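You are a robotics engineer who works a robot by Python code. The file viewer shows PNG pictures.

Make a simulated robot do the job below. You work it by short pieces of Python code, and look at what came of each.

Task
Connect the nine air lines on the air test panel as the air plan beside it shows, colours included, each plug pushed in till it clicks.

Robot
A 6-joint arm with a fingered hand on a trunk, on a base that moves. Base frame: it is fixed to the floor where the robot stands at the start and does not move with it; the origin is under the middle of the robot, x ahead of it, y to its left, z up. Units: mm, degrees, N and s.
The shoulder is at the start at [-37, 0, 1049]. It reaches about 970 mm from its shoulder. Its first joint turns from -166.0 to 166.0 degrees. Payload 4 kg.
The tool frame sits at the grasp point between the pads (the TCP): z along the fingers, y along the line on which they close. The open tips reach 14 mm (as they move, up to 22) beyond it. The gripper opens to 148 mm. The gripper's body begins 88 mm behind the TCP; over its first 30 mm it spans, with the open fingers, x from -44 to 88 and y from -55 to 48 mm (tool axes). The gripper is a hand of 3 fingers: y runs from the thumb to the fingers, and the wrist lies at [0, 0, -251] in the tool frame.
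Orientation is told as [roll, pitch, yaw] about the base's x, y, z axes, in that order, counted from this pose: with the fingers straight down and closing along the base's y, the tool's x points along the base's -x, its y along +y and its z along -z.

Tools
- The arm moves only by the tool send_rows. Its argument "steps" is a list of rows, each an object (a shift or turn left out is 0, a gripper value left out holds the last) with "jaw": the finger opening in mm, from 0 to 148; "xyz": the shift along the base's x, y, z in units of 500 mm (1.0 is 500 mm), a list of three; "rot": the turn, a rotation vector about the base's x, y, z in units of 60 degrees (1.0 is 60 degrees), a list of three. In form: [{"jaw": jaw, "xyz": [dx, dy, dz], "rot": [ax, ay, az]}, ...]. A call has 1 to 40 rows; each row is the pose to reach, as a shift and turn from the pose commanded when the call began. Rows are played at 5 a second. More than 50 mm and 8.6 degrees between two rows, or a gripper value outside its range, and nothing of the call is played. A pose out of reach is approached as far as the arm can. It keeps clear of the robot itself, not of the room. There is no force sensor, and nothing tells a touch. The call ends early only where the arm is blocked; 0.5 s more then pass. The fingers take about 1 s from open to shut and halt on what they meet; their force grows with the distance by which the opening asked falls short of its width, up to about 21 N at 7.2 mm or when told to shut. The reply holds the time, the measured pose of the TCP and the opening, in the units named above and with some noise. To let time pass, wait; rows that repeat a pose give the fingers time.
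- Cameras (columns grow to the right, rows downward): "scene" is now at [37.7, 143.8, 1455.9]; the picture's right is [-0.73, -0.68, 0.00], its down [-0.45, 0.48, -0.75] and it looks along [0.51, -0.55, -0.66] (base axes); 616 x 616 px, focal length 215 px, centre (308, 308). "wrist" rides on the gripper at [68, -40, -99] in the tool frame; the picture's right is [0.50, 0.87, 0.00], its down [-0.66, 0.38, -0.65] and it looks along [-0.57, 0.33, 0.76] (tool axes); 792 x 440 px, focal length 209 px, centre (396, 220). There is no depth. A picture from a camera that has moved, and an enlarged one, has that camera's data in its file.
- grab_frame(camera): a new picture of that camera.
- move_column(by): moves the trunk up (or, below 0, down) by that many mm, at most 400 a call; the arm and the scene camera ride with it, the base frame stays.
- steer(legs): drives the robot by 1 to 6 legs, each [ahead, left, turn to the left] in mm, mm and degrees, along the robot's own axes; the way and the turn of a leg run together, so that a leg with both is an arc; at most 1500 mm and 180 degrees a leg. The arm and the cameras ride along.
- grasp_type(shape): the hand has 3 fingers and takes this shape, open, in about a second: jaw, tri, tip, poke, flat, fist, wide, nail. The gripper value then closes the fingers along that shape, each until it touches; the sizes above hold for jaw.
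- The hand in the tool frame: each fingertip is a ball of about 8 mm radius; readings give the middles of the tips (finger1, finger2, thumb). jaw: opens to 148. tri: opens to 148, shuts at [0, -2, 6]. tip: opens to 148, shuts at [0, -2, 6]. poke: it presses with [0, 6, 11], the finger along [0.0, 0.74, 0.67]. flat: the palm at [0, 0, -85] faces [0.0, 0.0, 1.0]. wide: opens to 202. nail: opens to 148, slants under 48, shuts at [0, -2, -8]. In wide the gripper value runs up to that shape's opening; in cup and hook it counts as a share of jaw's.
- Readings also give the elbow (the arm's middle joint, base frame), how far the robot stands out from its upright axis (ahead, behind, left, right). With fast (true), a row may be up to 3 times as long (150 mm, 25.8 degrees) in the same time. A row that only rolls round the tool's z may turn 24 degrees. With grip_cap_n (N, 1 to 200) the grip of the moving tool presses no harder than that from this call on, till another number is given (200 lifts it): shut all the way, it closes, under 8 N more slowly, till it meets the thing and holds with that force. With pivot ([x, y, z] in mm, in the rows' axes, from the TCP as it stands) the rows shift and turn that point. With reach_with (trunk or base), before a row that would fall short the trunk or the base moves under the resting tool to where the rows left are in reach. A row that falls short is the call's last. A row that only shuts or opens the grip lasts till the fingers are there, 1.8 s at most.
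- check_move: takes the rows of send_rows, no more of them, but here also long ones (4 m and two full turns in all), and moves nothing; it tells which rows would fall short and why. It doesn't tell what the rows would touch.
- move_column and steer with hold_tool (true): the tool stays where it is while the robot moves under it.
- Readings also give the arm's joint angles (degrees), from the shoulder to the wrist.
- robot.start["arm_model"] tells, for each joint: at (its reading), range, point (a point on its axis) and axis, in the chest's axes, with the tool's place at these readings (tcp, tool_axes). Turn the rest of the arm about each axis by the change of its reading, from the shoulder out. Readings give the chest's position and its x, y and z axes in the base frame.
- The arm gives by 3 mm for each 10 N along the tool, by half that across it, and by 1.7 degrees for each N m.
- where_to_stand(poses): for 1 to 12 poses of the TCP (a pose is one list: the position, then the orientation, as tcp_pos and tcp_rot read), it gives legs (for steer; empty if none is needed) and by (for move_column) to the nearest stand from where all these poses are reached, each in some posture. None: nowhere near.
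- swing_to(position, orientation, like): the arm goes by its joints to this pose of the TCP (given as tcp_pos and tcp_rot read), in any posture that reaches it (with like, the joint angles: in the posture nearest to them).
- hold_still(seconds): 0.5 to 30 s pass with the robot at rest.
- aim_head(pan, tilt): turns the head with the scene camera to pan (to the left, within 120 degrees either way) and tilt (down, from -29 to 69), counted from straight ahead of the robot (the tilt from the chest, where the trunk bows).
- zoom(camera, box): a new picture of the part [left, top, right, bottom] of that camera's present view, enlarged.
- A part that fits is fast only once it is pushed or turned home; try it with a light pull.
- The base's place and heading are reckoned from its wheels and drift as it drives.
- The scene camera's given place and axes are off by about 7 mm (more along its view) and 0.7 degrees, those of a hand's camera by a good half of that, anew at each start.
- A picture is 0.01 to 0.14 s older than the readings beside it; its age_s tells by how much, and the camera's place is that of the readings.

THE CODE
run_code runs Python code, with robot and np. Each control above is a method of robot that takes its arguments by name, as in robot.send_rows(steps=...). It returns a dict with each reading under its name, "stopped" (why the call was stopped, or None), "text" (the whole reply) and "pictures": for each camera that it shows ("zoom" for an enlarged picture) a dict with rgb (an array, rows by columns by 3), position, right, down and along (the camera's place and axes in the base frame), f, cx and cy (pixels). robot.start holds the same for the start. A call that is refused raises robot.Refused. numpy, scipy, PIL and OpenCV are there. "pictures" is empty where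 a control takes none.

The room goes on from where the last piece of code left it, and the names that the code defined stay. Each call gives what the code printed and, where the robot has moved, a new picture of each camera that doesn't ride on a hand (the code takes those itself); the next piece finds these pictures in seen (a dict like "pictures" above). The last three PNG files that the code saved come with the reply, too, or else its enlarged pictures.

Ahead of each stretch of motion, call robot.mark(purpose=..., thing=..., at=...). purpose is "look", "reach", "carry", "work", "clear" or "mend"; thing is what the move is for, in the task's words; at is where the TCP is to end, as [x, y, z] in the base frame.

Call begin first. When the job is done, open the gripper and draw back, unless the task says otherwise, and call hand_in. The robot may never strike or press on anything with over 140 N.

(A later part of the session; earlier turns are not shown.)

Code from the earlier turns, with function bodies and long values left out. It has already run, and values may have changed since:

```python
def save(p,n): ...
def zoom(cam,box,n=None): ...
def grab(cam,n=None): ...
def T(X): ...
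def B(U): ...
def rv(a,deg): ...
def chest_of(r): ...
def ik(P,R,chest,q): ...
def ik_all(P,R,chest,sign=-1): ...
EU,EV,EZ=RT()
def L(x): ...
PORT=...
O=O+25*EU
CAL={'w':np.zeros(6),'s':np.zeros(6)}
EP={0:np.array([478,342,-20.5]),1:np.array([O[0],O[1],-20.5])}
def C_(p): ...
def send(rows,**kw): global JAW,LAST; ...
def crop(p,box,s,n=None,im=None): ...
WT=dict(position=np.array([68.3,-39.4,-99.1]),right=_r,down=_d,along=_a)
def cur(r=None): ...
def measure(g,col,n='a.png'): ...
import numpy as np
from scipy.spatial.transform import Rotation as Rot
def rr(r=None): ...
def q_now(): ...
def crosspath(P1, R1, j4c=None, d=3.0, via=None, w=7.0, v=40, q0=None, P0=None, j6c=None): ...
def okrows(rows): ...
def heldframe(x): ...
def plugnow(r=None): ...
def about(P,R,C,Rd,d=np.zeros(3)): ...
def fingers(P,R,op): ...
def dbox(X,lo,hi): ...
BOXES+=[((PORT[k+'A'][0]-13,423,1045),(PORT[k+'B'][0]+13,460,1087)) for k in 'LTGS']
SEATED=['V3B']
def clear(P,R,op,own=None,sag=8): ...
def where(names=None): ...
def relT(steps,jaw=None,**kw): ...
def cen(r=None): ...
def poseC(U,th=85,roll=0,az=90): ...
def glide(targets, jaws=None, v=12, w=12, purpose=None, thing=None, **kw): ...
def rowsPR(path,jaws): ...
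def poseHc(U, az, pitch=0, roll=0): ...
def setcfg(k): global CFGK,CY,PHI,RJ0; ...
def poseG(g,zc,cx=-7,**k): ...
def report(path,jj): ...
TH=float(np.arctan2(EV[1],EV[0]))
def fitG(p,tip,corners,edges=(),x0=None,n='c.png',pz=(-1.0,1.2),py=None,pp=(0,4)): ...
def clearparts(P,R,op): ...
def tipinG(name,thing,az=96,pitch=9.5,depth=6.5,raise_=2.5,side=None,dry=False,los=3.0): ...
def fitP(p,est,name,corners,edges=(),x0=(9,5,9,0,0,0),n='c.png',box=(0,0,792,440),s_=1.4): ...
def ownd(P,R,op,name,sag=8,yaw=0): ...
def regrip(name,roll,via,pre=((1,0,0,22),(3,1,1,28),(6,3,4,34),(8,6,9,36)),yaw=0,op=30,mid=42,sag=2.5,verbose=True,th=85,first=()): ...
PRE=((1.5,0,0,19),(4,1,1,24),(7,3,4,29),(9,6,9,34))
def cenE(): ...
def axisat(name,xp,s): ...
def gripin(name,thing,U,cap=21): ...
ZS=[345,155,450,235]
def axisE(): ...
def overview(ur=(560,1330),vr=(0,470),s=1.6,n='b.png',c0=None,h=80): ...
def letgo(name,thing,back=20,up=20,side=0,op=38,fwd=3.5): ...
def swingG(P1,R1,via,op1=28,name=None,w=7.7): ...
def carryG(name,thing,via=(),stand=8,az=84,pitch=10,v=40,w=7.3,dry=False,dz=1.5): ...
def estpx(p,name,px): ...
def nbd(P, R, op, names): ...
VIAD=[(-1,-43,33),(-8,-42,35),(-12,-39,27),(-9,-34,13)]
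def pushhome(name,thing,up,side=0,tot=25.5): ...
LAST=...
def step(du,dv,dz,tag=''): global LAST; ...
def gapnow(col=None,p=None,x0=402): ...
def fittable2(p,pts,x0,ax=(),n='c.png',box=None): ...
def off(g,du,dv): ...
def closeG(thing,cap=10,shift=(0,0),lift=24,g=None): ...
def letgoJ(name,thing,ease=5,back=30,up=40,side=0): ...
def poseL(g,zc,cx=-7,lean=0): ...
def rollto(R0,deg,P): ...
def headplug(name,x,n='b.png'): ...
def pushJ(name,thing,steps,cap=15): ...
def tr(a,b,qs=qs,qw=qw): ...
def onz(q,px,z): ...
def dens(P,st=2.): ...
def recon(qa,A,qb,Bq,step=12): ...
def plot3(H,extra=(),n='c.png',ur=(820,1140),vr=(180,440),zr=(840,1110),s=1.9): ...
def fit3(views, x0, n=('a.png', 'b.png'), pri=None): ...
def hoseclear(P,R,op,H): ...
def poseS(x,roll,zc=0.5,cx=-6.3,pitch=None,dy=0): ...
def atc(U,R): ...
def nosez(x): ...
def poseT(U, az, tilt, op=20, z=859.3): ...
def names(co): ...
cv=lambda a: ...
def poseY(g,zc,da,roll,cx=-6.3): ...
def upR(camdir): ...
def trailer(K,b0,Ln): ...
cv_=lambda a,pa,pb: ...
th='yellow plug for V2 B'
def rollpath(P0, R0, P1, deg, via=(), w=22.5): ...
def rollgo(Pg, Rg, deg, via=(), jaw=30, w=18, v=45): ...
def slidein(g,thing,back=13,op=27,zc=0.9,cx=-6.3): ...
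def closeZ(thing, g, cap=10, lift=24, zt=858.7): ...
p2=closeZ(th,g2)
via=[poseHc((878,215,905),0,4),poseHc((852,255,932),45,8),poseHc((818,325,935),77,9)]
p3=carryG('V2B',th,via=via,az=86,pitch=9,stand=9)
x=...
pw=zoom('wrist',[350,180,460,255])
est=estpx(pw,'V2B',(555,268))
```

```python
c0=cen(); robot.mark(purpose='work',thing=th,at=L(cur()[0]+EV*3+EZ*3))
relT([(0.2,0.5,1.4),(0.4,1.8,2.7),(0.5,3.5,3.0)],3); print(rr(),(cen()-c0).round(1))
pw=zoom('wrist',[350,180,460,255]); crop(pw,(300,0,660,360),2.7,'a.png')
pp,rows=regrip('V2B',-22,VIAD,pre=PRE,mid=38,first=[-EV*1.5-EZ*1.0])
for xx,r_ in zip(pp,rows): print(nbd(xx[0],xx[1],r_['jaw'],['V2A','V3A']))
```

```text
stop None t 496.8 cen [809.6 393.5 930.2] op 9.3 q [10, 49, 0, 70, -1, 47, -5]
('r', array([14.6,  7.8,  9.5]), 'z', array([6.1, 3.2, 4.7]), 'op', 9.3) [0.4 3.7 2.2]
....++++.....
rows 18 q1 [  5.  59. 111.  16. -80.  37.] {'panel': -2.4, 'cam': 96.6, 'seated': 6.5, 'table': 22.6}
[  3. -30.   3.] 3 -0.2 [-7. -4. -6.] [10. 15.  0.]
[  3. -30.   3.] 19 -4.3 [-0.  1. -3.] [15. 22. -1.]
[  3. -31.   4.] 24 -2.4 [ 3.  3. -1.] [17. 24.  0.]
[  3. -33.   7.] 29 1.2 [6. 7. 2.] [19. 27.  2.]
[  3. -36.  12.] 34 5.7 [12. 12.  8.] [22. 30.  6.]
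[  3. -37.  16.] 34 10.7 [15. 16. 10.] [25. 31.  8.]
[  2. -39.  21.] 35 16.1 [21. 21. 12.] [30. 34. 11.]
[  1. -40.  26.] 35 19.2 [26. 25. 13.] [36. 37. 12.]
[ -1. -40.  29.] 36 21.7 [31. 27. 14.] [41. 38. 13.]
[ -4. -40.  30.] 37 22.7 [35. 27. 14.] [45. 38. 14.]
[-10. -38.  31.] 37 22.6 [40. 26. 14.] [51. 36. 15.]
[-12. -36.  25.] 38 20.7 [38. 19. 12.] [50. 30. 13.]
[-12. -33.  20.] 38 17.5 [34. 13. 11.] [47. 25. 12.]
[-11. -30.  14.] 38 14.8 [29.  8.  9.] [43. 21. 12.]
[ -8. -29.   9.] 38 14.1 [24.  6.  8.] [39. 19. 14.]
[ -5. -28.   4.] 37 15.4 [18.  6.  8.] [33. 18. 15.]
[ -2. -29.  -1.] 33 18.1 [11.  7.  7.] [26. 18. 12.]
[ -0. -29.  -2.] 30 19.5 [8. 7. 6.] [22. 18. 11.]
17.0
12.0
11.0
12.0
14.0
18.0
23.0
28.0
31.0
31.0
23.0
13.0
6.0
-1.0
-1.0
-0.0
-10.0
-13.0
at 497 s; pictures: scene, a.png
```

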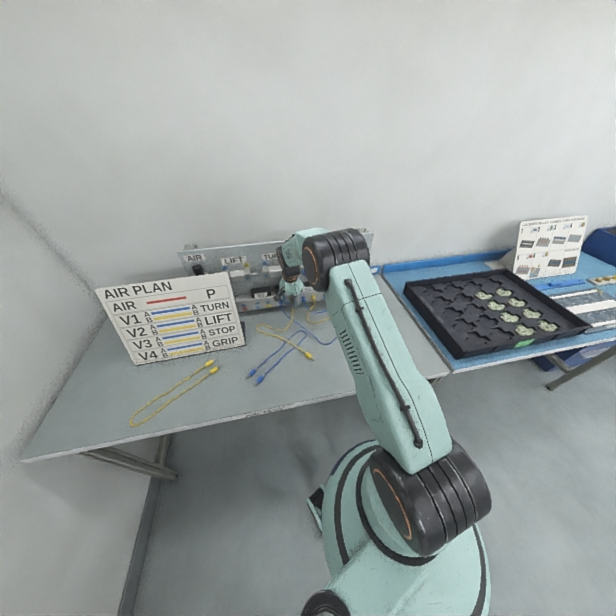

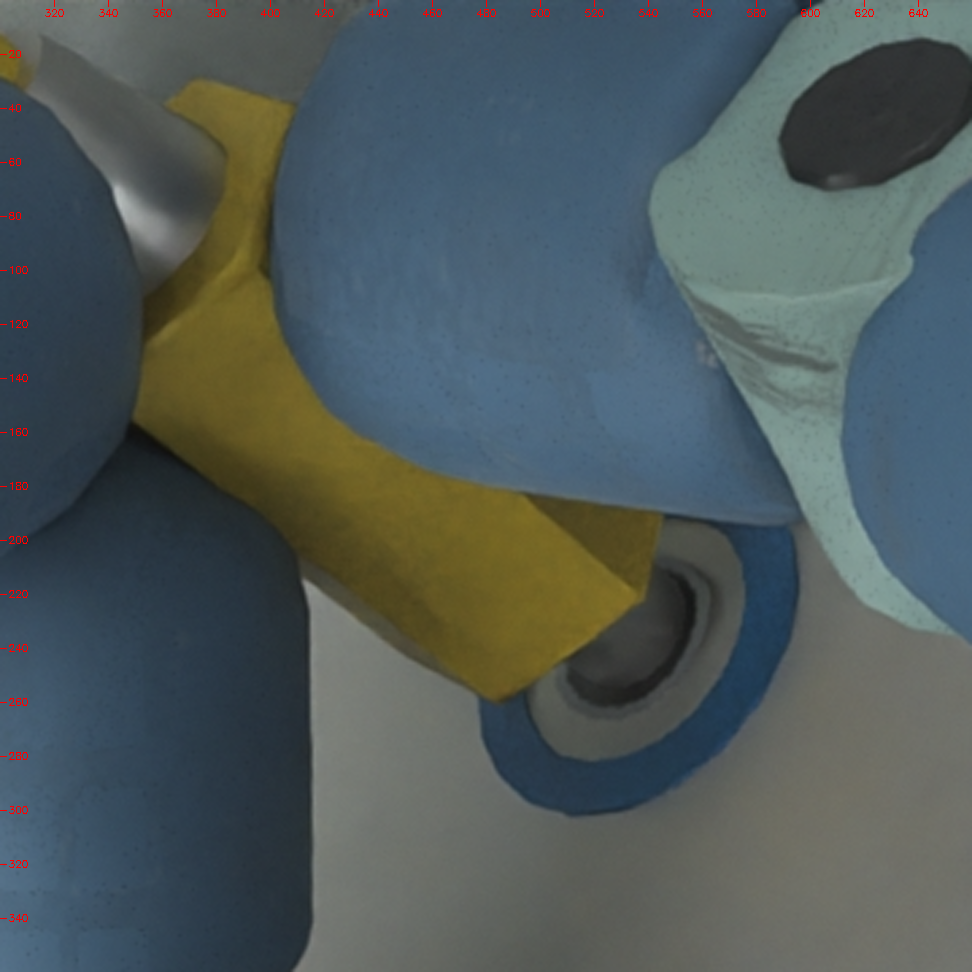

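```python
pt=PORT['V2B']; ch=chest_of(LAST)
HN={'B2':np.array([(763,400,926),(763,385,926),(765,365,922),(772,345,908),(790,320,890),(830,285,868)],float),'B3':np.array([(863,400,926),(863,385,926),(863,353,921),(873,321,912),(900,300,910)],float)}
for roll in range(-70,71,10):
    P,R=poseC(pt+[0,-27,-2],85,roll); F=fingers(P,R,26); k=F[:,11,:3]-pt
    print(roll,np.degrees(np.arctan2(k[:,2],k[:,0])).round(0),nbd(P,R,26,['V2A']),nbd(P,R,26,['V3A']),hoseclear(P,R,26,HN),'cam',(T(P+R@WT['position'])-pt).round(0),clear(P,R,30)['table'],ik_all(P,R,ch,-1).round(0)[3:])
grab('wrist','a.png')
```

```text
-70 [158.  42. -80.] 3.0 24.0 {'B2': (1, 3, 33), 'B3': (24, 24, 111)} cam [ -60. -135.  -43.] 12.2 [ 16. -80. -11.]
-60 [148.  32. -90.] 9.0 17.0 {'B2': (-3, 3, 37), 'B3': (17, 24, 115)} cam [ -68. -134.  -32.] 11.4 [ 16. -80.  -1.]
-50 [ 138.   22. -100.] 16.0 10.0 {'B2': (-8, 3, 42), 'B3': (10, 24, 119)} cam [ -74. -133.  -20.] 12.2 [ 16. -80.   9.]
-40 [ 129.   12. -111.] 16.0 2.0 {'B2': (-12, 3, 46), 'B3': (2, 24, 122)} cam [ -78. -132.   -7.] 14.7 [ 16. -80.  19.]
-30 [ 119.    2. -121.] 10.0 -7.0 {'B2': (-9, 3, 51), 'B3': (-5, 24, 124)} cam [ -79. -131.    7.] 18.8 [ 16. -80.  29.]
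-20 [ 109.   -8. -132.] 4.0 -11.0 {'B2': (-7, 3, 55), 'B3': (-10, 24, 124)} cam [ -78. -130.   21.] 24.3 [ 16. -80.  39.]
-10 [ 100.  -18. -142.] -2.0 -4.0 {'B2': (-4, 3, 60), 'B3': (-2, 24, 124)} cam [ -74. -128.   34.] 31.1 [ 16. -80.  49.]
0 [  90.  -28. -152.] -8.0 3.0 {'B2': (-2, 3, 65), 'B3': (5, 24, 122)} cam [ -68. -127.   46.] 39.0 [ 16. -80.  59.]
10 [  80.  -38. -162.] -13.0 9.0 {'B2': (-4, 3, 70), 'B3': (14, 24, 120)} cam [ -60. -126.   58.] 31.1 [ 16. -80.  69.]
20 [  71.  -48. -172.] -8.0 16.0 {'B2': (-8, 3, 75), 'B3': (23, 24, 117)} cam [ -51. -125.   67.] 24.3 [ 16. -80.  79.]
30 [ 61. -59. 178.] -10.0 22.0 {'B2': (-8, 3, 80), 'B3': (31, 24, 113)} cam [ -39. -125.   75.] 18.8 [ 16. -80.  89.]
40 [ 51. -69. 168.] -3.0 28.0 {'B2': (-2, 3, 86), 'B3': (30, 24, 108)} cam [ -27. -124.   81.] 14.7 [ 16. -80.  99.]
50 [ 42. -80. 158.] 3.0 24.0 {'B2': (1, 3, 91), 'B3': (24, 24, 102)} cam [ -14. -124.   84.] 12.2 [ 16. -80. 109.]
60 [ 32. -90. 148.] 9.0 17.0 {'B2': (-3, 3, 95), 'B3': (17, 24, 96)} cam [   0. -124.   86.] 11.4 [ 16. -80. 119.]
70 [  22. -100.  138.] 16.0 10.0 {'B2': (-8, 3, 100), 'B3': (10, 24, 89)} cam [  14. -124.   84.] 12.2 [ 16. -80. 129.]
at 497 s; pictures: a.png
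```

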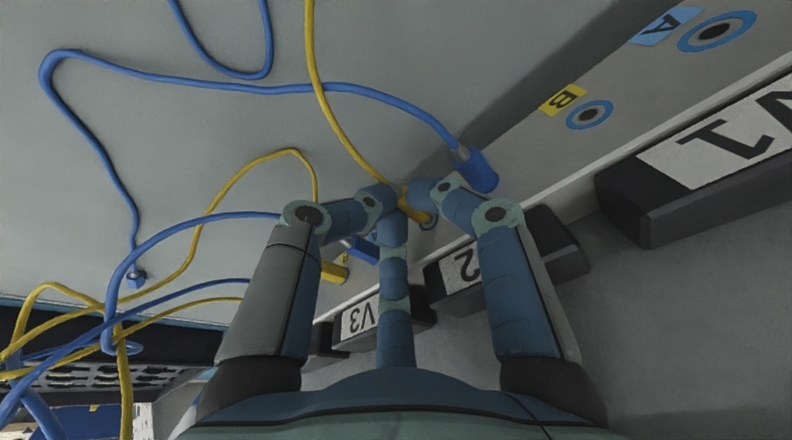

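```python
HN['B2']=recon(C_(grab('wrist')),[(455,148),(430,120),(395,100),(350,88),(310,88),(250,90),(200,87),(150,77),(100,60),(68,53)],C_(zoom('scene',[262,280,342,360])),[(0,0),(1,1)]) if False else HN['B2']
pp,rows=regrip('V2B',-3,[(0,-43,33),(-4,-42,35),(-6,-39,27),(-4,-34,13)],pre=PRE,mid=38,first=[-EV*1.5-EZ*1.0])
for xx,r_ in zip(pp,rows): print(nbd(xx[0],xx[1],r_['jaw'],['V2A']),nbd(xx[0],xx[1],r_['jaw'],['V3A']),hoseclear(xx[0],xx[1],r_['jaw'],HN))
```

```text
.....+++.....
rows 20 q1 [  5.  59. 111.  16. -80.  56.] {'panel': -2.4, 'cam': 96.6, 'seated': 6.5, 'table': 36.1}
[  3. -30.   3.] 3 -0.2 [-7. -4. -6.] [10. 15.  0.]
[  3. -30.   3.] 19 -4.3 [-0.  1. -3.] [15. 22. -1.]
[  3. -31.   4.] 24 -2.4 [ 3.  3. -1.] [17. 24.  0.]
[  3. -33.   7.] 29 1.2 [6. 7. 2.] [19. 27.  2.]
[  3. -36.  12.] 34 5.7 [12. 12.  8.] [22. 30.  6.]
[  3. -37.  15.] 34 11.2 [14. 16.  9.] [25. 31.  8.]
[  3. -39.  20.] 35 16.8 [19. 21. 11.] [30. 33. 10.]
[  2. -40.  24.] 35 20.3 [25. 24. 12.] [35. 36. 11.]
[  0. -40.  28.] 36 22.8 [30. 27. 13.] [41. 37. 13.]
[ -2. -40.  30.] 36 23.5 [34. 28. 14.] [44. 37. 14.]
[ -5. -38.  31.] 37 22.0 [37. 26. 14.] [49. 36. 15.]
[ -6. -36.  27.] 37 19.8 [36. 22. 12.] [48. 32. 13.]
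[ -7. -35.  23.] 38 18.1 [33. 17. 10.] [47. 27. 12.]
[ -6. -33.  19.] 38 15.9 [30. 13. 10.] [45. 23. 12.]
[ -6. -31.  15.] 38 14.0 [27.  9.  8.] [43. 20. 12.]
[ -4. -29.  11.] 38 13.1 [23.  7.  8.] [40. 18. 13.]
[ -3. -29.   7.] 38 13.6 [20.  7.  8.] [36. 17. 15.]
[ -2. -29.   3.] 36 15.3 [15.  6.  8.] [31. 16. 16.]
[ -1. -29.  -1.] 33 18.1 [11.  7.  7.] [25. 17. 16.]
[ -0. -29.  -2.] 30 19.4 [8. 7. 6.] [22. 16. 16.]
17.0 32.0 {'B2': (17, 89, 89), 'B3': (30, 90, 131)}
12.0 29.0 {'B2': (12, 88, 88), 'B3': (28, 89, 130)}
11.0 29.0 {'B2': (11, 89, 88), 'B3': (27, 89, 129)}
12.0 29.0 {'B2': (12, 91, 90), 'B3': (27, 91, 130)}
14.0 30.0 {'B2': (14, 96, 95), 'B3': (29, 96, 133)}
18.0 30.0 {'B2': (18, 100, 97), 'B3': (29, 96, 135)}
23.0 31.0 {'B2': (23, 104, 101), 'B3': (31, 97, 139)}
28.0 32.0 {'B2': (28, 107, 103), 'B3': (33, 96, 143)}
33.0 34.0 {'B2': (33, 107, 105), 'B3': (35, 95, 146)}
31.0 36.0 {'B2': (30, 107, 106), 'B3': (36, 93, 148)}
25.0 37.0 {'B2': (24, 103, 106), 'B3': (37, 89, 151)}
17.0 31.0 {'B2': (17, 94, 102), 'B3': (32, 80, 149)}
10.0 24.0 {'B2': (10, 83, 97), 'B3': (25, 70, 146)}
4.0 18.0 {'B2': (3, 72, 92), 'B3': (18, 61, 143)}
-2.0 11.0 {'B2': (-1, 61, 87), 'B3': (11, 52, 140)}
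-9.0 4.0 {'B2': (-6, 49, 82), 'B3': (4, 44, 136)}
-10.0 -6.0 {'B2': (-9, 36, 77), 'B3': (-3, 36, 132)}
-9.0 -11.0 {'B2': (-6, 23, 72), 'B3': (-9, 30, 128)}
-7.0 -3.0 {'B2': (-1, 9, 67), 'B3': (0, 26, 125)}
-7.0 0.0 {'B2': (0, 4, 65), 'B3': (3, 25, 123)}
at 497 s; pictures: scene
```

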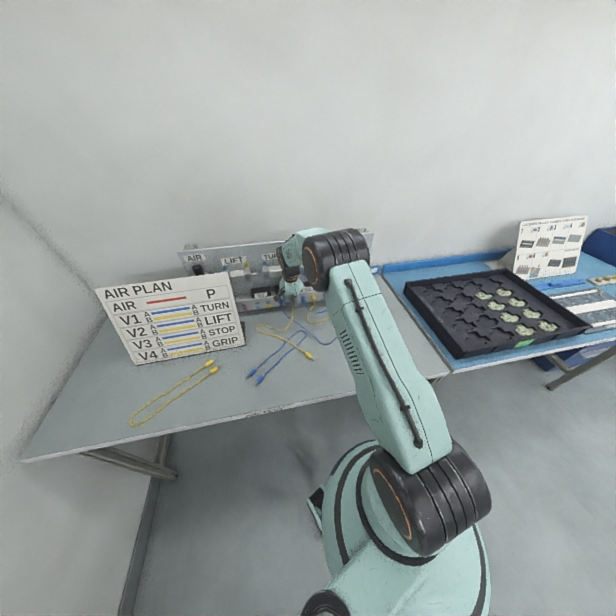

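```python
def regripQ(name,roll,via,nb,pre=PRE,first=(),mid=38,op=30,HN={}):
    P,R=cur(); Cb=B(cen()); ch=chest_of(LAST); pt=PORT[name]
    if len(first): P=P+first[-1]; Cb=Cb+first[-1]
    path=[about(P,R,Cb,rv(EU,a),-EV*b+EZ*c) for a,b,c,j in pre]
    P1,R1=poseC(pt+[0,-29,-2.5],85,roll); q0,_=ik(*path[-1],ch,q_now())
    pp=crosspath(P1,R1,None,2.8,via=[B(pt+np.array(x,float)) for x in via],q0=q0,P0=path[-1][0],w=7.8); js=np.interp(np.linspace(0,1,len(pp)),[0,0.5,0.8,1],[34,mid,mid,op])
    o=np.array([[a.min() for a in ownd(x[0],x[1],j,name)] for x,j in zip(pp,js)]); cl=[clear(x[0],x[1],j) for x,j in zip(pp,js)]
    print(roll,via,len(pp),'own',o.min(0),'nb',[min(nbd(x[0],x[1],j,[k]) for x,j in zip(pp,js)) for k in nb],{k:min(hoseclear(x[0],x[1],j,HN)[k][0] for x,j in zip(pp,js)) for k in HN},{k:float(min(c[k] for c in cl)) for k in ('panel','table')})
for roll in (-62,-52):
    for du in (0,5,10):
        regripQ('V2B',roll,[(2+du*0.3,-43,30),(du,-41,29),(du,-35,14)],['V2A','V3A'],first=[-EV*1.5-EZ*1.0],HN=HN)
```

```text
-62 [(2.0, -43, 30), (0, -41, 29), (0, -35, 14)] 11 own [ -7. -11.] nb [np.float64(8.0), np.float64(18.0)] {'B2': -3, 'B3': 18} {'panel': 11.6, 'table': 10.9}
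-62 [(3.5, -43, 30), (5, -41, 29), (5, -35, 14)] 11 own [-5. -8.] nb [np.float64(8.0), np.float64(18.0)] {'B2': -3, 'B3': 18} {'panel': 11.9, 'table': 10.9}
-62 [(5.0, -43, 30), (10, -41, 29), (10, -35, 14)] 11 own [-0. -8.] nb [np.float64(8.0), np.float64(17.0)] {'B2': -3, 'B3': 18} {'panel': 11.3, 'table': 10.9}
-52 [(2.0, -43, 30), (0, -41, 29), (0, -35, 14)] 12 own [ -9. -10.] nb [np.float64(14.0), np.float64(11.0)] {'B2': -9, 'B3': 11} {'panel': 11.9, 'table': 11.4}
-52 [(3.5, -43, 30), (5, -41, 29), (5, -35, 14)] 12 own [ -8. -12.] nb [np.float64(14.0), np.float64(11.0)] {'B2': -9, 'B3': 11} {'panel': 12.3, 'table': 11.4}
-52 [(5.0, -43, 30), (10, -41, 29), (10, -35, 14)] 11 own [ -3. -13.] nb [np.float64(14.0), np.float64(11.0)] {'B2': -9, 'B3': 11} {'panel': 11.6, 'table': 11.4}
at 497 s; pictures: none, as the robot has not moved
```

```python
robot.mark(purpose='reach',thing=th,at=L(pp[-1][0]))
send(rows); print(rr())
est=where(['V2B','V1B','V1A']); pw=zoom('wrist',ZS); save(pw,'a.png'); grab('wrist','b.png'); print(cenE()-PORT['V2B'])
```

```text
stop None t 501.3 cen [806.4 394.  924.2] op 32.0 q [5, 59, 0, 111, 15, -80, 56]
('r', array([22.2, 20.2, 22.7]), 'z', array([5.2, 4.6, 5.4]), 'op', 32.0)
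V2B [ 0.8 -0.  -0.4] 0.37 0.11
fix (table axes) [0. 0. 0.] [0. 0. 0.] cost 0.0
[ -0.6 -28.   -1.9]
at 501 s; pictures: scene, a.png, b.png
```

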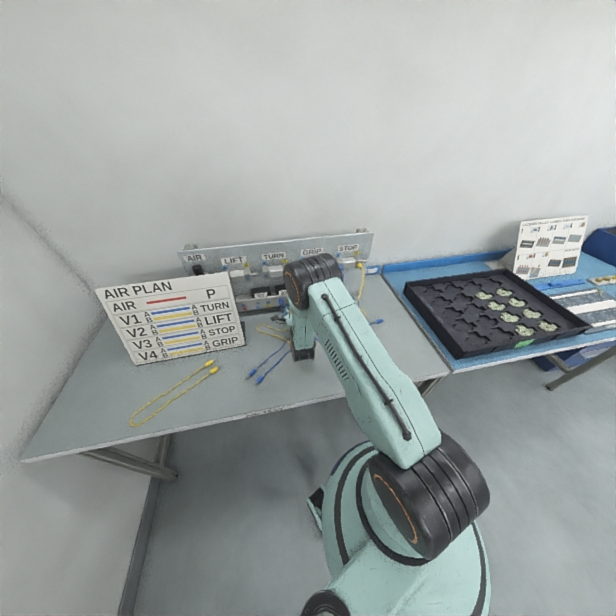

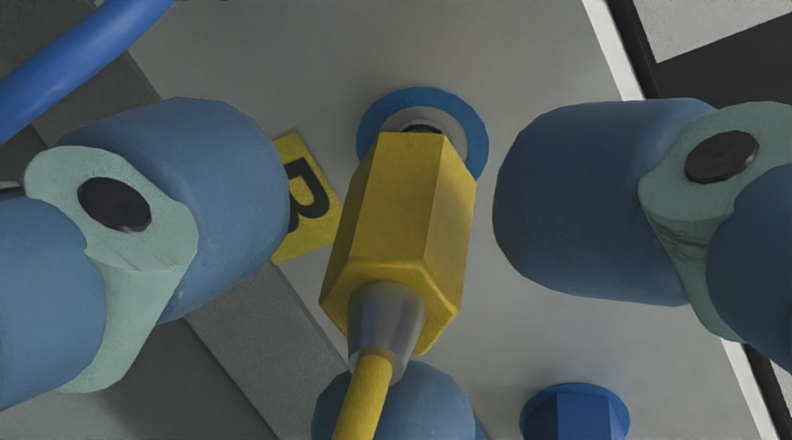

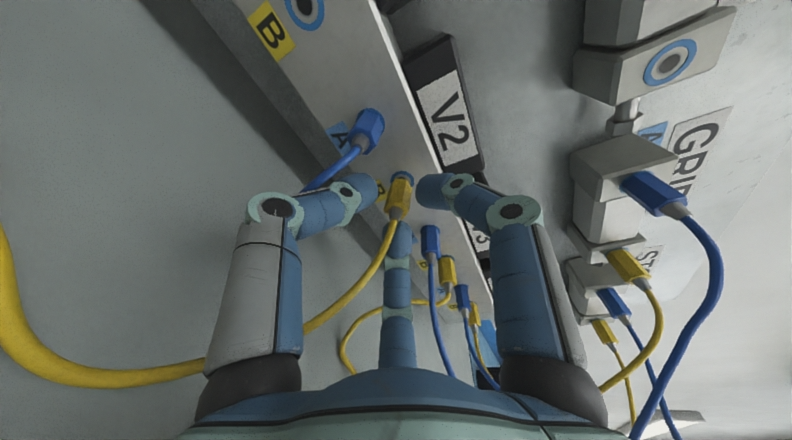

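```python
est=estpx(pw,'V2B',(422.5,146))
xp=fitP(pw,est,'V2B',[(379,131),(445,133),(477,182),(420,262),(346,262),(319,302),(459,312)],x0=(8,0,5,0,0,0),box=(250,60,560,400),s_=2.4)
COL='y'; gripin('V2B',th,axisat('V2B',xp,xp[0]+19)); print(axisE()[0]-PORT['V2B'],axisE()[1]); p0=zoom('wrist',ZS,'a.png'); print(gapnow(p=p0))
```

```text
fix (table axes) [-0.2  0.2  0.2] [-0. -0.  0.] cost 0.0
gap,yaw,pitch,roll,du,dz [ 7.5 -0.6  3.5 -6.2 -0.1 -0. ] depth 8.0 cost 6.1 sd [0.5 0.5 0.4]
shift [-0.1  1.4  0.2]
stop None t 502.9 cen [806.8 396.  923.2] op 7.6 q [5, 59, 0, 111, 15, -80, 56]
('r', array([13. , 12. , 11.3]), 'z', array([5.8, 5.9, 6. ]), 'op', 7.6) [ -0.2 -26.   -3. ]
[  0.2 -25.   -2.1] 12.121751879422368
(96.6, 140.8, 44.2)
at 503 s; pictures: scene, c.png, a.png
```

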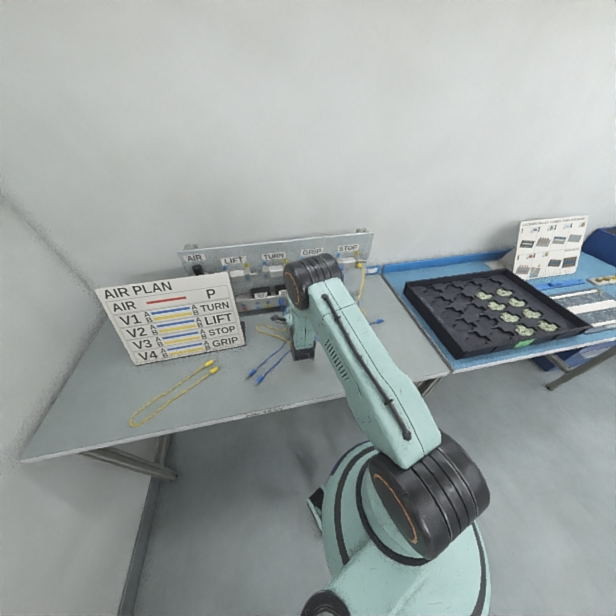

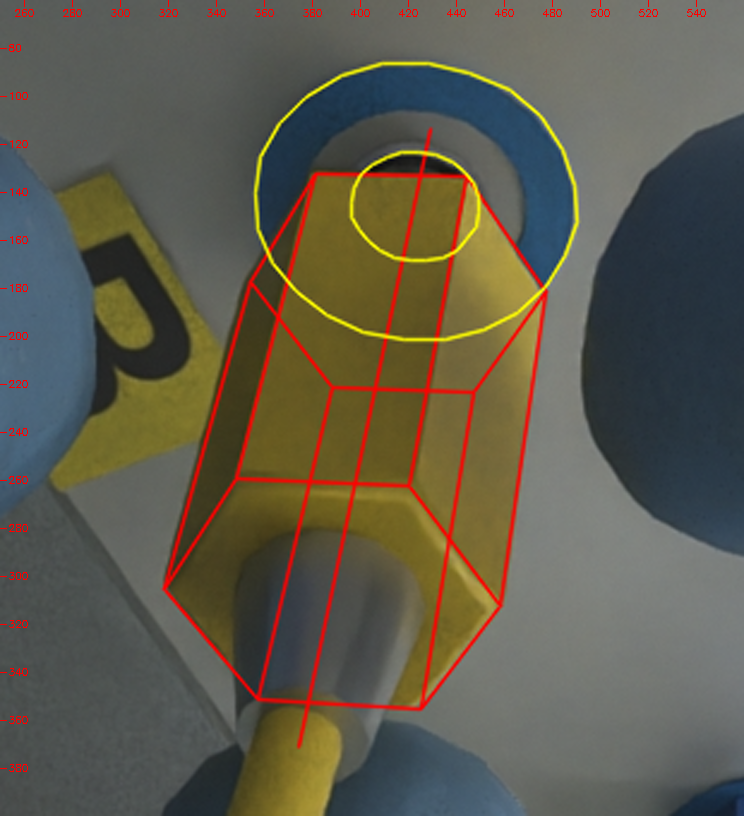

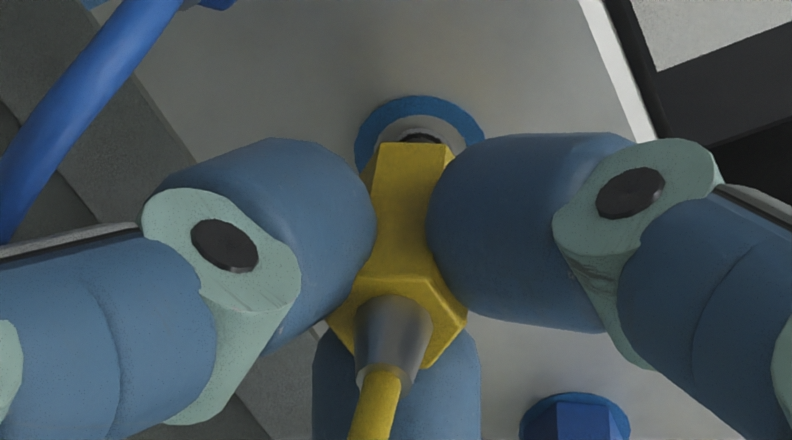

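```python
lag=pushhome('V2B',th,up=2.0,side=0,tot=21.5); p1=zoom('wrist',ZS,'a.png'); print(gapnow(p=p1))
```

```text
stop None t 504.6 cen [806.1 405.  923.9] op 8.1 q [6, 59, 0, 109, 15, -78, 56]
('r', array([11.3, 12.2, 11.1]), 'z', array([5.8, 4.9, 6.4]), 'op', 8.1) moved [-0.7  8.9  0.8] lag 12.6 [ -0.9 -17.   -2.2]
(137.5, 153.0, 15.5)
at 505 s; pictures: scene, a.png
```

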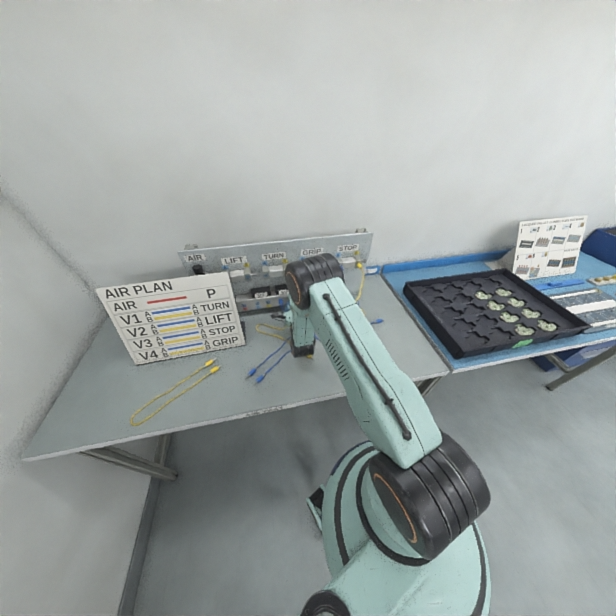

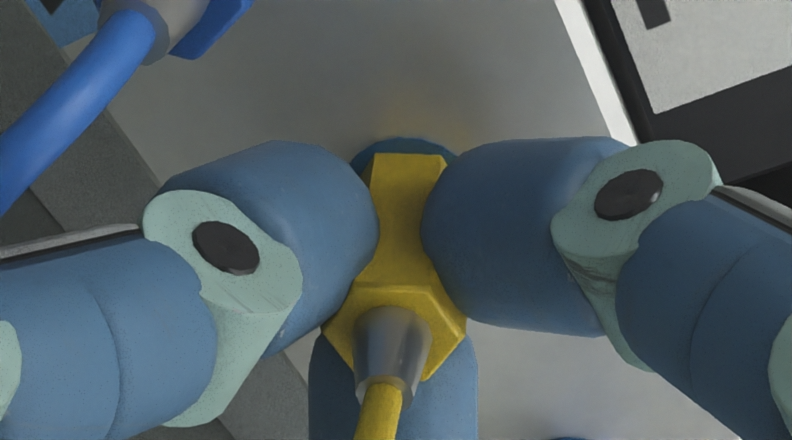

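```python
relT([(0,-5,0),(0,-10,0),(0,-11,0)],0); print(rr(),gapnow())
letgo('V2B',th,fwd=0,back=24,up=18); SEATED.append('V2B'); print(rr()); grab('wrist','b.png')
print({k:v for k,v in LAST.items() if k not in ('text','pictures','est')}); print(TH,O)
Rm=upR(290); Pm=atc((735,300,990),Rm)[0]
path,rows=swingG(Pm,Rm,[(805,362,970),(790,325,995)],op1=30,name='V2B')
print([x[2].round(0)[3:].tolist() for x in path])
```

```text
stop None t 505.3 cen [805.4 403.5 924.9] op 8.0 q [5, 59, 0, 109, 15, -78, 56]
('r', array([11.9, 12. , 11.1]), 'z', array([6. , 5.7, 6.4]), 'op', 8.0) (132.9, 148.4, 15.4)
stop None t 507.2 cen [805.6 381.9 944.4] op 39.0 q [4, 56, 0, 115, 16, -80, 56]
('r', array([26.5, 26.7, 28.1]), 'z', array([5.7, 5.5, 6.5]), 'op', 39.0)
{'stopped': None, 't': 507.2, 'tcp_pos': [549.6, -554.8, 944.9], 'tcp_rot': [80.5, 56.6, -118.3], 'opening': 39.0, 'shape': 'jaw', 'fingertips': [[22.3, 14.4, 5.7], [-23.3, 13.1, 5.5], [0.0, -28.1, 6.5]], 'joint angles': [4.5, 55.5, 0.0, 115.0, 15.7, -80.5, 56.3], 'elbow': [253.8, -458.5, 1307.7], "joints allow a turn about the tool's z of": [110.0, -220.0], 'trunk travel left (down, up)': [-305.0, 11.0], 'robot x, y, heading': [-81.1, -433.3, -0.2], 'stands out': [655.0, 260.0, 361.0, 260.0], 'chest position': [-121.8, -433.7, 1161.7], 'chest axes': [[0.996, -0.0036, -0.0895], [0.0036, 1.0, 0.0], [0.0895, -0.0003, 0.996]], 'head pan, tilt': [-32.1, 44.9]}
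-0.35994717529002074 [480.6 331.9   0. ]
......++.....
rows 23 True q1 [  3.  38.  80.   0.  57. -62.] {'panel': 34.0, 'cam': 130.9, 'seated': 14.9, 'table': 59.4} cam z 995.0
own 10.0
[[15.0, -76.0, 53.0], [14.0, -70.0, 47.0], [13.0, -63.0, 42.0], [12.0, -56.0, 36.0], [11.0, -49.0, 30.0], [10.0, -42.0, 24.0], [9.0, -35.0, 19.0], [8.0, -28.0, 13.0], [8.0, -22.0, 7.0], [7.0, -15.0, 1.0], [7.0, -9.0, -5.0], [7.0, -3.0, -11.0], [7.0, 3.0, -16.0], [6.0, 9.0, -22.0], [6.0, 15.0, -27.0], [5.0, 21.0, -32.0], [5.0, 26.0, -37.0], [4.0, 32.0, -42.0], [3.0, 38.0, -47.0], [3.0, 43.0, -51.0], [2.0, 49.0, -56.0], [1.0, 54.0, -60.0], [0.0, 57.0, -62.0]]
at 507 s; pictures: scene, b.png
```

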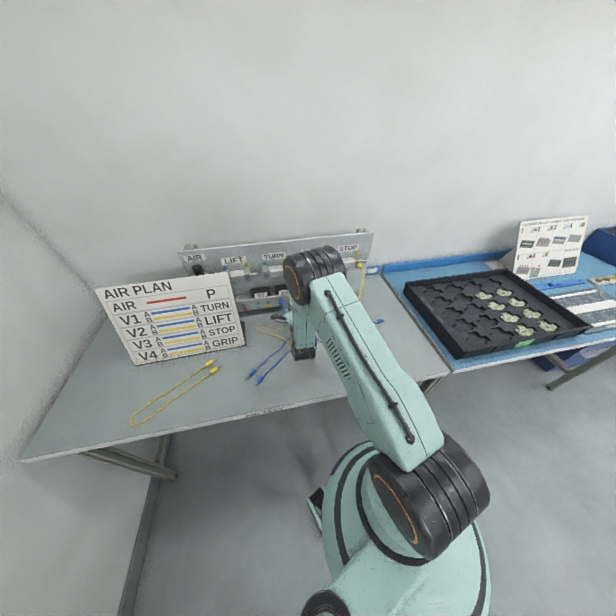

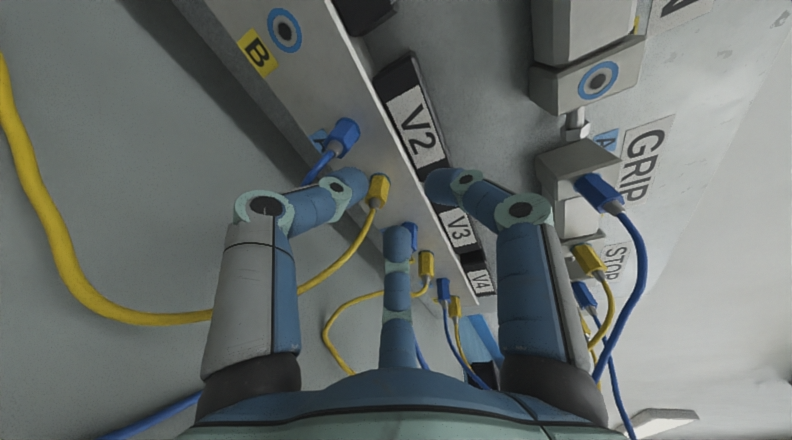

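```python
Rm=upR(315); Pm=atc((715,310,995),Rm)[0]
path,rows=swingG(Pm,Rm,[(805,362,970),(785,328,997)],op1=30,name='V2B')
robot.mark(purpose='reach',thing='blue plug for V1 A',at=L(poseG([622,138,220],1)[0]))
send(rows); print(rr()); W1=grab('wrist'); crop(W1,(0,0,792,440),2,'a.png'); overview((150,1330),(0,470),1.1,'b.png',h=130)
```

```text
......+++....
rows 25 True q1 [  1.  40.  75.   0.  59. -86.] {'panel': 34.1, 'cam': 131.2, 'seated': 15.0, 'table': 58.9} cam z 994.0
own 10.0
stop None t 512.7 cen [717.5 310.9 995.6] op 30.8 q [1, 40, 0, 75, 0, 60, -86]
('r', array([23.2, 22.7, 23.3]), 'z', array([5.4, 5.8, 6.9]), 'op', 30.8)
at 513 s; pictures: scene, a.png, b.png
```

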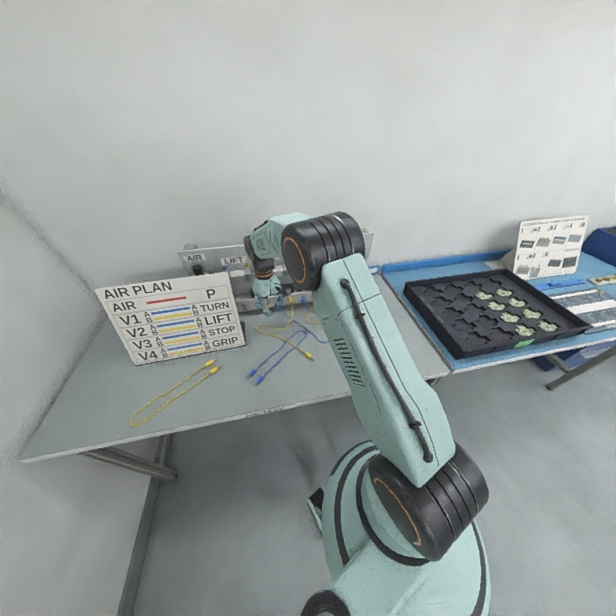

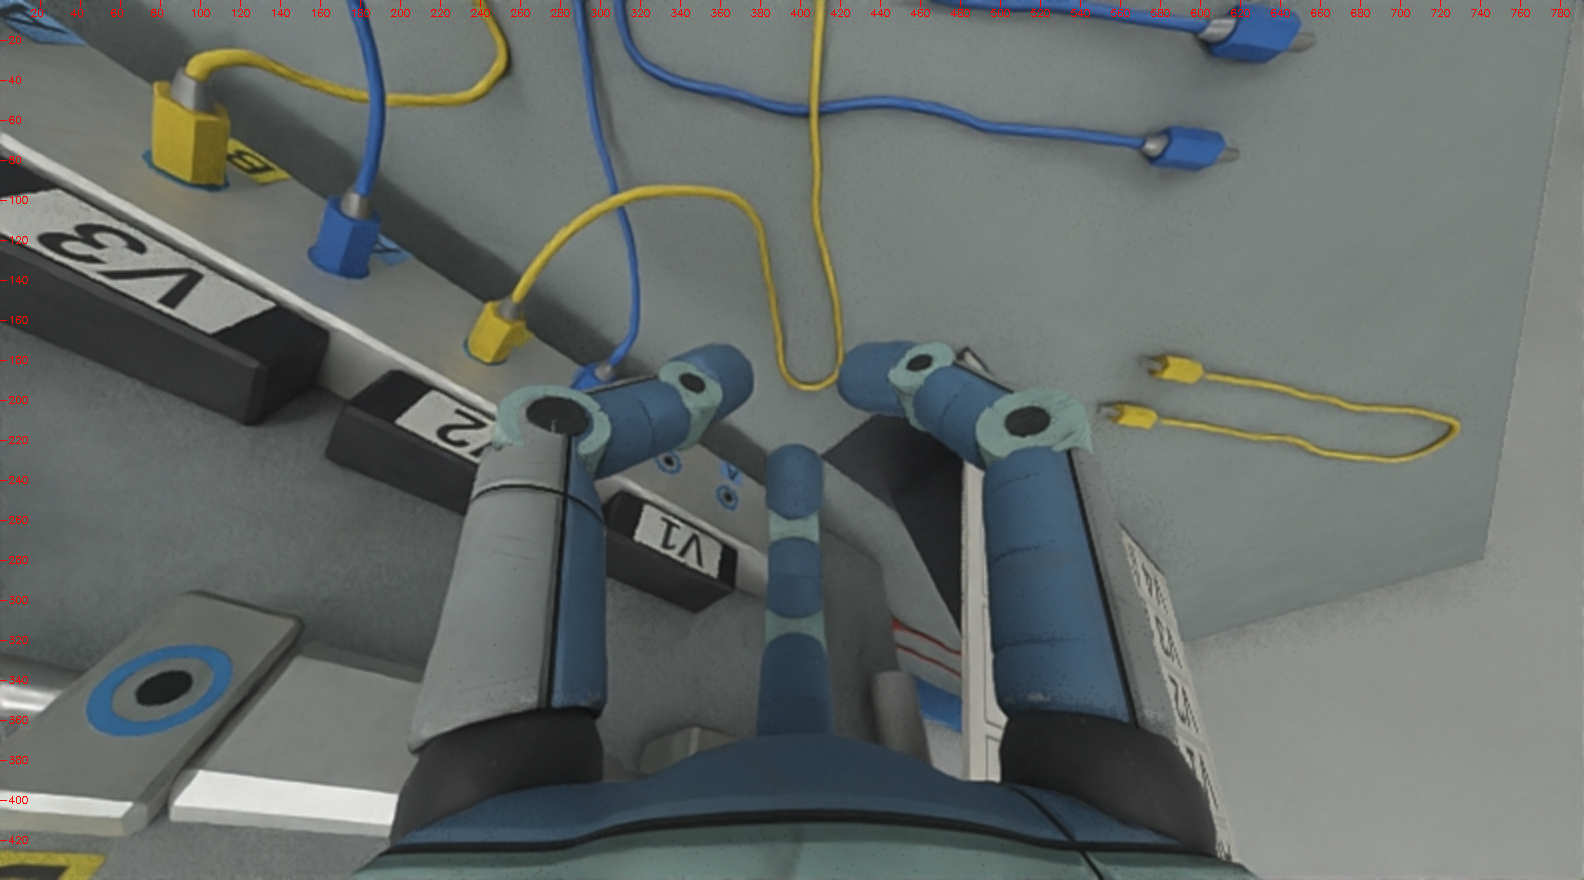

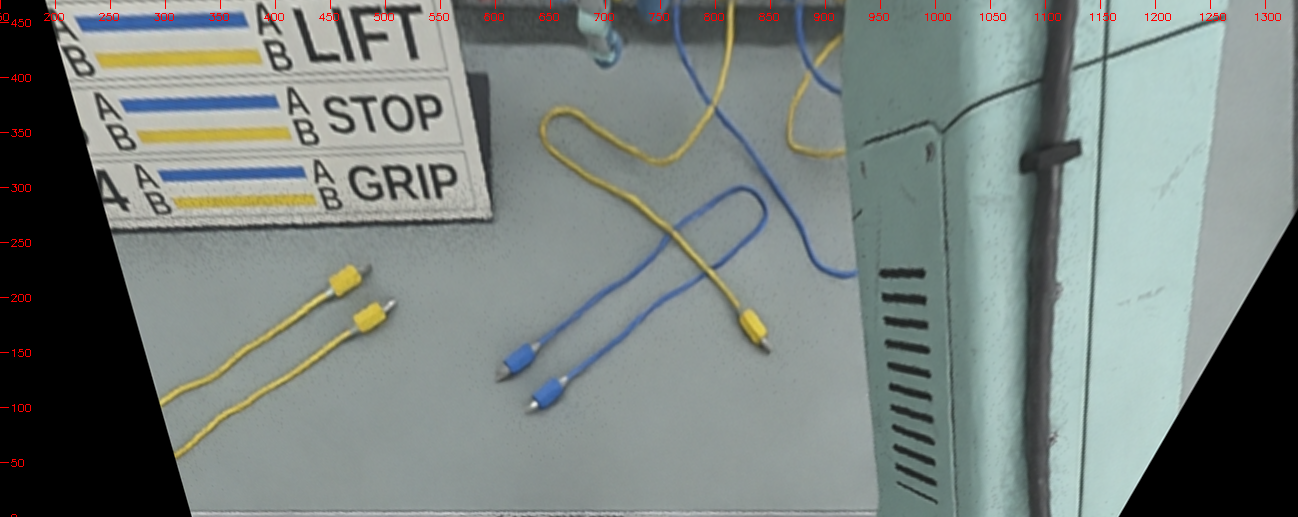

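```python
pr=zoom('wrist',[410,285,530,375],'a.png'); pf=zoom('wrist',[380,160,560,330],'b.png'); q=C_(W1)
for a in ((447,310),(480,327),(449,322),(480,338),(440,283),(412,228),(437,207),(446,249),(482,318),(483,174)): print(a,onz(q,a,852).round(0))
print(T(q['position']).round(0)); print(BOXES)
```

```text
(447, 310) [317. 529. 852.]
(480, 327) [166. 524. 852.]
(449, 322) [257. 567. 852.]
(480, 338) [ 93. 566. 852.]
(440, 283) [428. 467. 852.]
(412, 228) [590. 402. 852.]
(437, 207) [595. 347. 852.]
(446, 249) [508. 393. 852.]
(482, 318) [213. 491. 852.]
(483, 174) [595. 270. 852.]
[ 774.  257. 1100.]
[((575, 423.5, 904), (1040, 460, 954)), ((648.0, 427, 954), (723.0, 460, 990)), ((747.6, 427, 954), (822.6, 460, 990)), ((847.2, 427, 954), (922.2, 460, 990)), ((946.8, 427, 954), (1021.8, 460, 990)), ((435, 459, 850), (1155, 470, 1180)), ((np.float64(558.0554008768971), 423, 1045), (np.float64(663.651324116861), 460, 1087)), ((np.float64(707.370801548883), 423, 1045), (np.float64(813.1206400818219), 460, 1087)), ((np.float64(856.8403116794117), 423, 1045), (np.float64(962.540967260551), 460, 1087)), ((np.float64(1006.2893612023512), 423, 1045), (np.float64(1111.9801551740295), 460, 1087))]
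at 513 s; pictures: a.png, b.png
```

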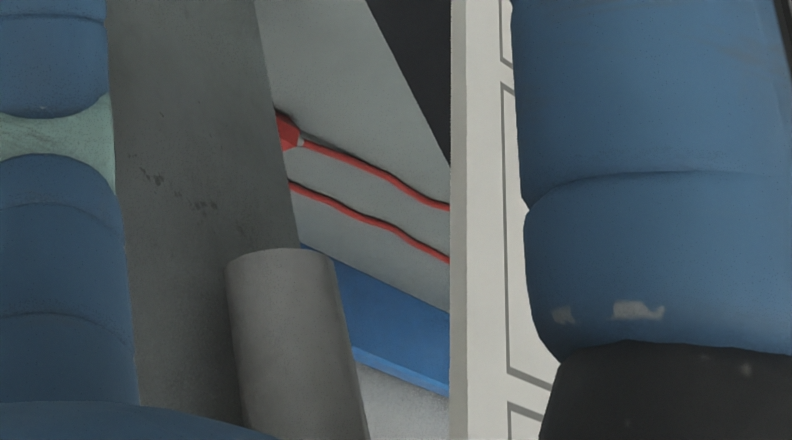

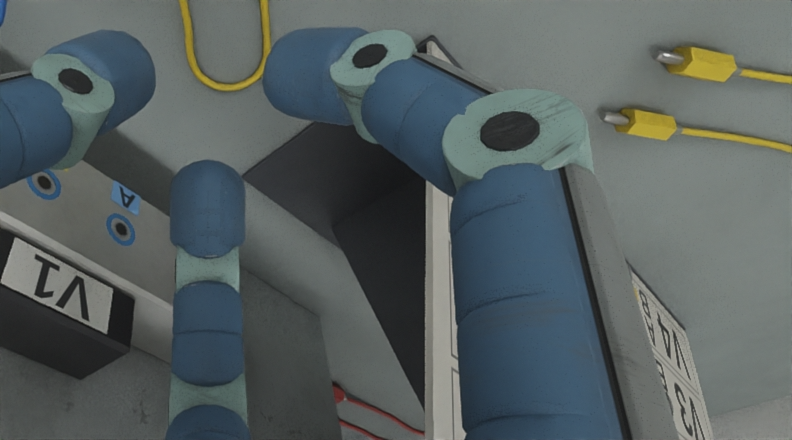

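```python
print('start stand',T([0,0,0]).round(0),'now',T([-81.1,-433.3,0]).round(0),np.degrees(TH))
def pose6(P,R):
    Rr=R@np.diag([-1,1,-1]).T; return [float(a) for a in np.r_[P,Rot.from_matrix(Rr).as_euler('xyz',degrees=True)]]
print(pose6(*cur()),LAST['tcp_rot'])
print({k:v for k,v in robot.start.items() if k not in ('text','pictures','arm_model')})
print({k:v for k,v in LAST.items() if k in ('stands out','chest position','elbow')})
setcfg('B')
r_=robot.where_to_stand(poses=[pose6(*poseG([330,528,0],1))]); print(r_['text'][:400])
print(CAL,EP)
```

```text
start stand [ 480. -333.    0.] now [ 914. -256.    0.] -20.62345399177382
[518.8, -449.1, 1000.6, 0.2000000000000003, 0.0, -5.7] [0.2, 0.0, -5.7]
{'stopped': None, 't': 0.0, 'tcp_pos': [93.5, -332.1, 1235.2], 'tcp_rot': [0.0, -0.1, 0.0], 'opening': 148.1, 'shape': 'jaw', 'fingertips': [[71.3, 41.1, 5.5], [-71.3, 40.5, 6.3], [0.1, -81.9, 6.2]], 'joint angles': [81.5, -6.2, 0.0, 89.5, 10.2, 95.0, -170.5], 'elbow': [31.4, 0.8, 1418.2], 'trunk travel left (down, up)': [-200.0, 117.0], 'robot x, y, heading': [-2.8, -3.3, 0.2], 'stands out': [260.0, 309.0, 360.0, 424.0], 'chest position': [-66.3, 0.8, 1053.6], 'chest axes': [[0.9839, 0.0, -0.1789], [0.0, 1.0, 0.0], [0.1789, 0.0, 0.9839]], 'head pan, tilt': [-47.1, 41.2]}
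{'elbow': [201.1, -441.6, 1390.5], 'stands out': [661.0, 260.0, 361.0, 260.0], 'chest position': [-121.9, -433.8, 1161.7]}
legs: [[450.0, 375.0, 0.0]]
by: -200.0
{'w': array([-1.2,  0.5, -0.1,  0.1,  0.3, -0. ]), 's': array([-1.8, -2.9, -5. , -0.2, -0.2, -0.1])} {0: array([480.3, 343.3, -20.3]), 1: array([480.6, 331.9, -20.6])}
at 513 s; pictures: scene
```

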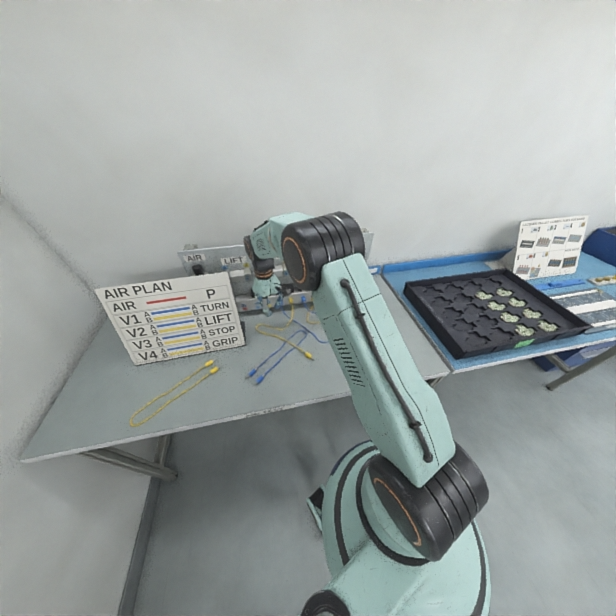

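```python
setcfg('B'); th='blue plug for V1 A'; g=np.array([622,138,220.])
Pg,Rg=poseG([622,138,194],50,-6.3); ch=chest_of(LAST); print(ik(Pg,Rg,ch,[-15,35,95,0,45,-168])[0].round(0))
T_=[atc((672,215,965),upR(5)),(Pg,Rg)]
path,jj=glide(T_,[30,30],v=35,w=8,dry=True); report(path,jj); rows=rowsPR(path,jj); print(okrows(rows))
SIGNB=[((206,262,850),(597,402,862)),((206,262,850),(597,325,1160))]
def signclear(P,R,op,SB=None):
    SB=SB or SIGNB; F=fingers(P,R,op); cam=T(P+R@WT['position']); ax=np.array([T(P-R[:,2]*s) for s in (100,140,200,250)])
    return round(min(min((dbox(F[...,:3],*b)-F[...,3]).min(),dbox(cam,*b)-22,dbox(ax,*b).min()-55) for b in SB))
print([signclear(x[0],x[1],30) for x in path])
```

```text
[ -15.   34.  106.   -2.   35. -163.]
14 rows {'panel': 72.6, 'cam': 156.0, 'seated': 99.0, 'table': 49.2} q [ -15.   33.   77.   -2.   35. -163.] [  1.  40. 106.   0.  58. -90.] end [ -15.   34.  106.   -2.   35. -163.]
True
[62, 53, 42, 33, 25, 28, 33, 36, 41, 48, 50, 53, 60, 64]
at 513 s; pictures: scene
```

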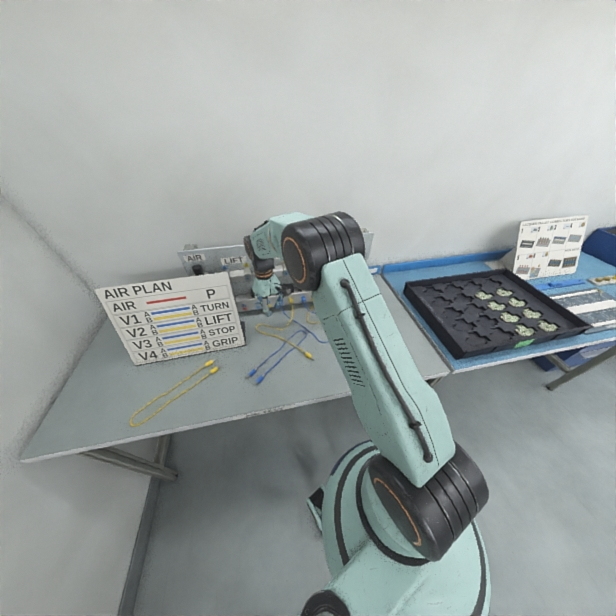

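```python
Pg,Rg=poseG([622,138,200],50,-6.3)
path,jj=glide([atc((676,215,965),upR(5)),(Pg,Rg)],[30,30],v=35,w=8,dry=True)
robot.mark(purpose='reach',thing=th,at=L(Pg-EZ*49)); send(rowsPR(path,jj)); print(rr())
g1,p=measure(g,'b'); W2=grab('wrist'); crop(W2,(0,0,792,440),2,'b.png')
```

```text
stop None t 516.0 cen [628.4 137.8 907.9] op 30.8 q [-16, 34, 0, 105, -2, 36, -169]
('r', array([23.2, 23.5, 23.3]), 'z', array([5.4, 6. , 6.9]), 'op', 30.8)
plug [622.1 137.4 219.7 857.5] 0.18
at 516 s; pictures: scene, a.png, b.png
```

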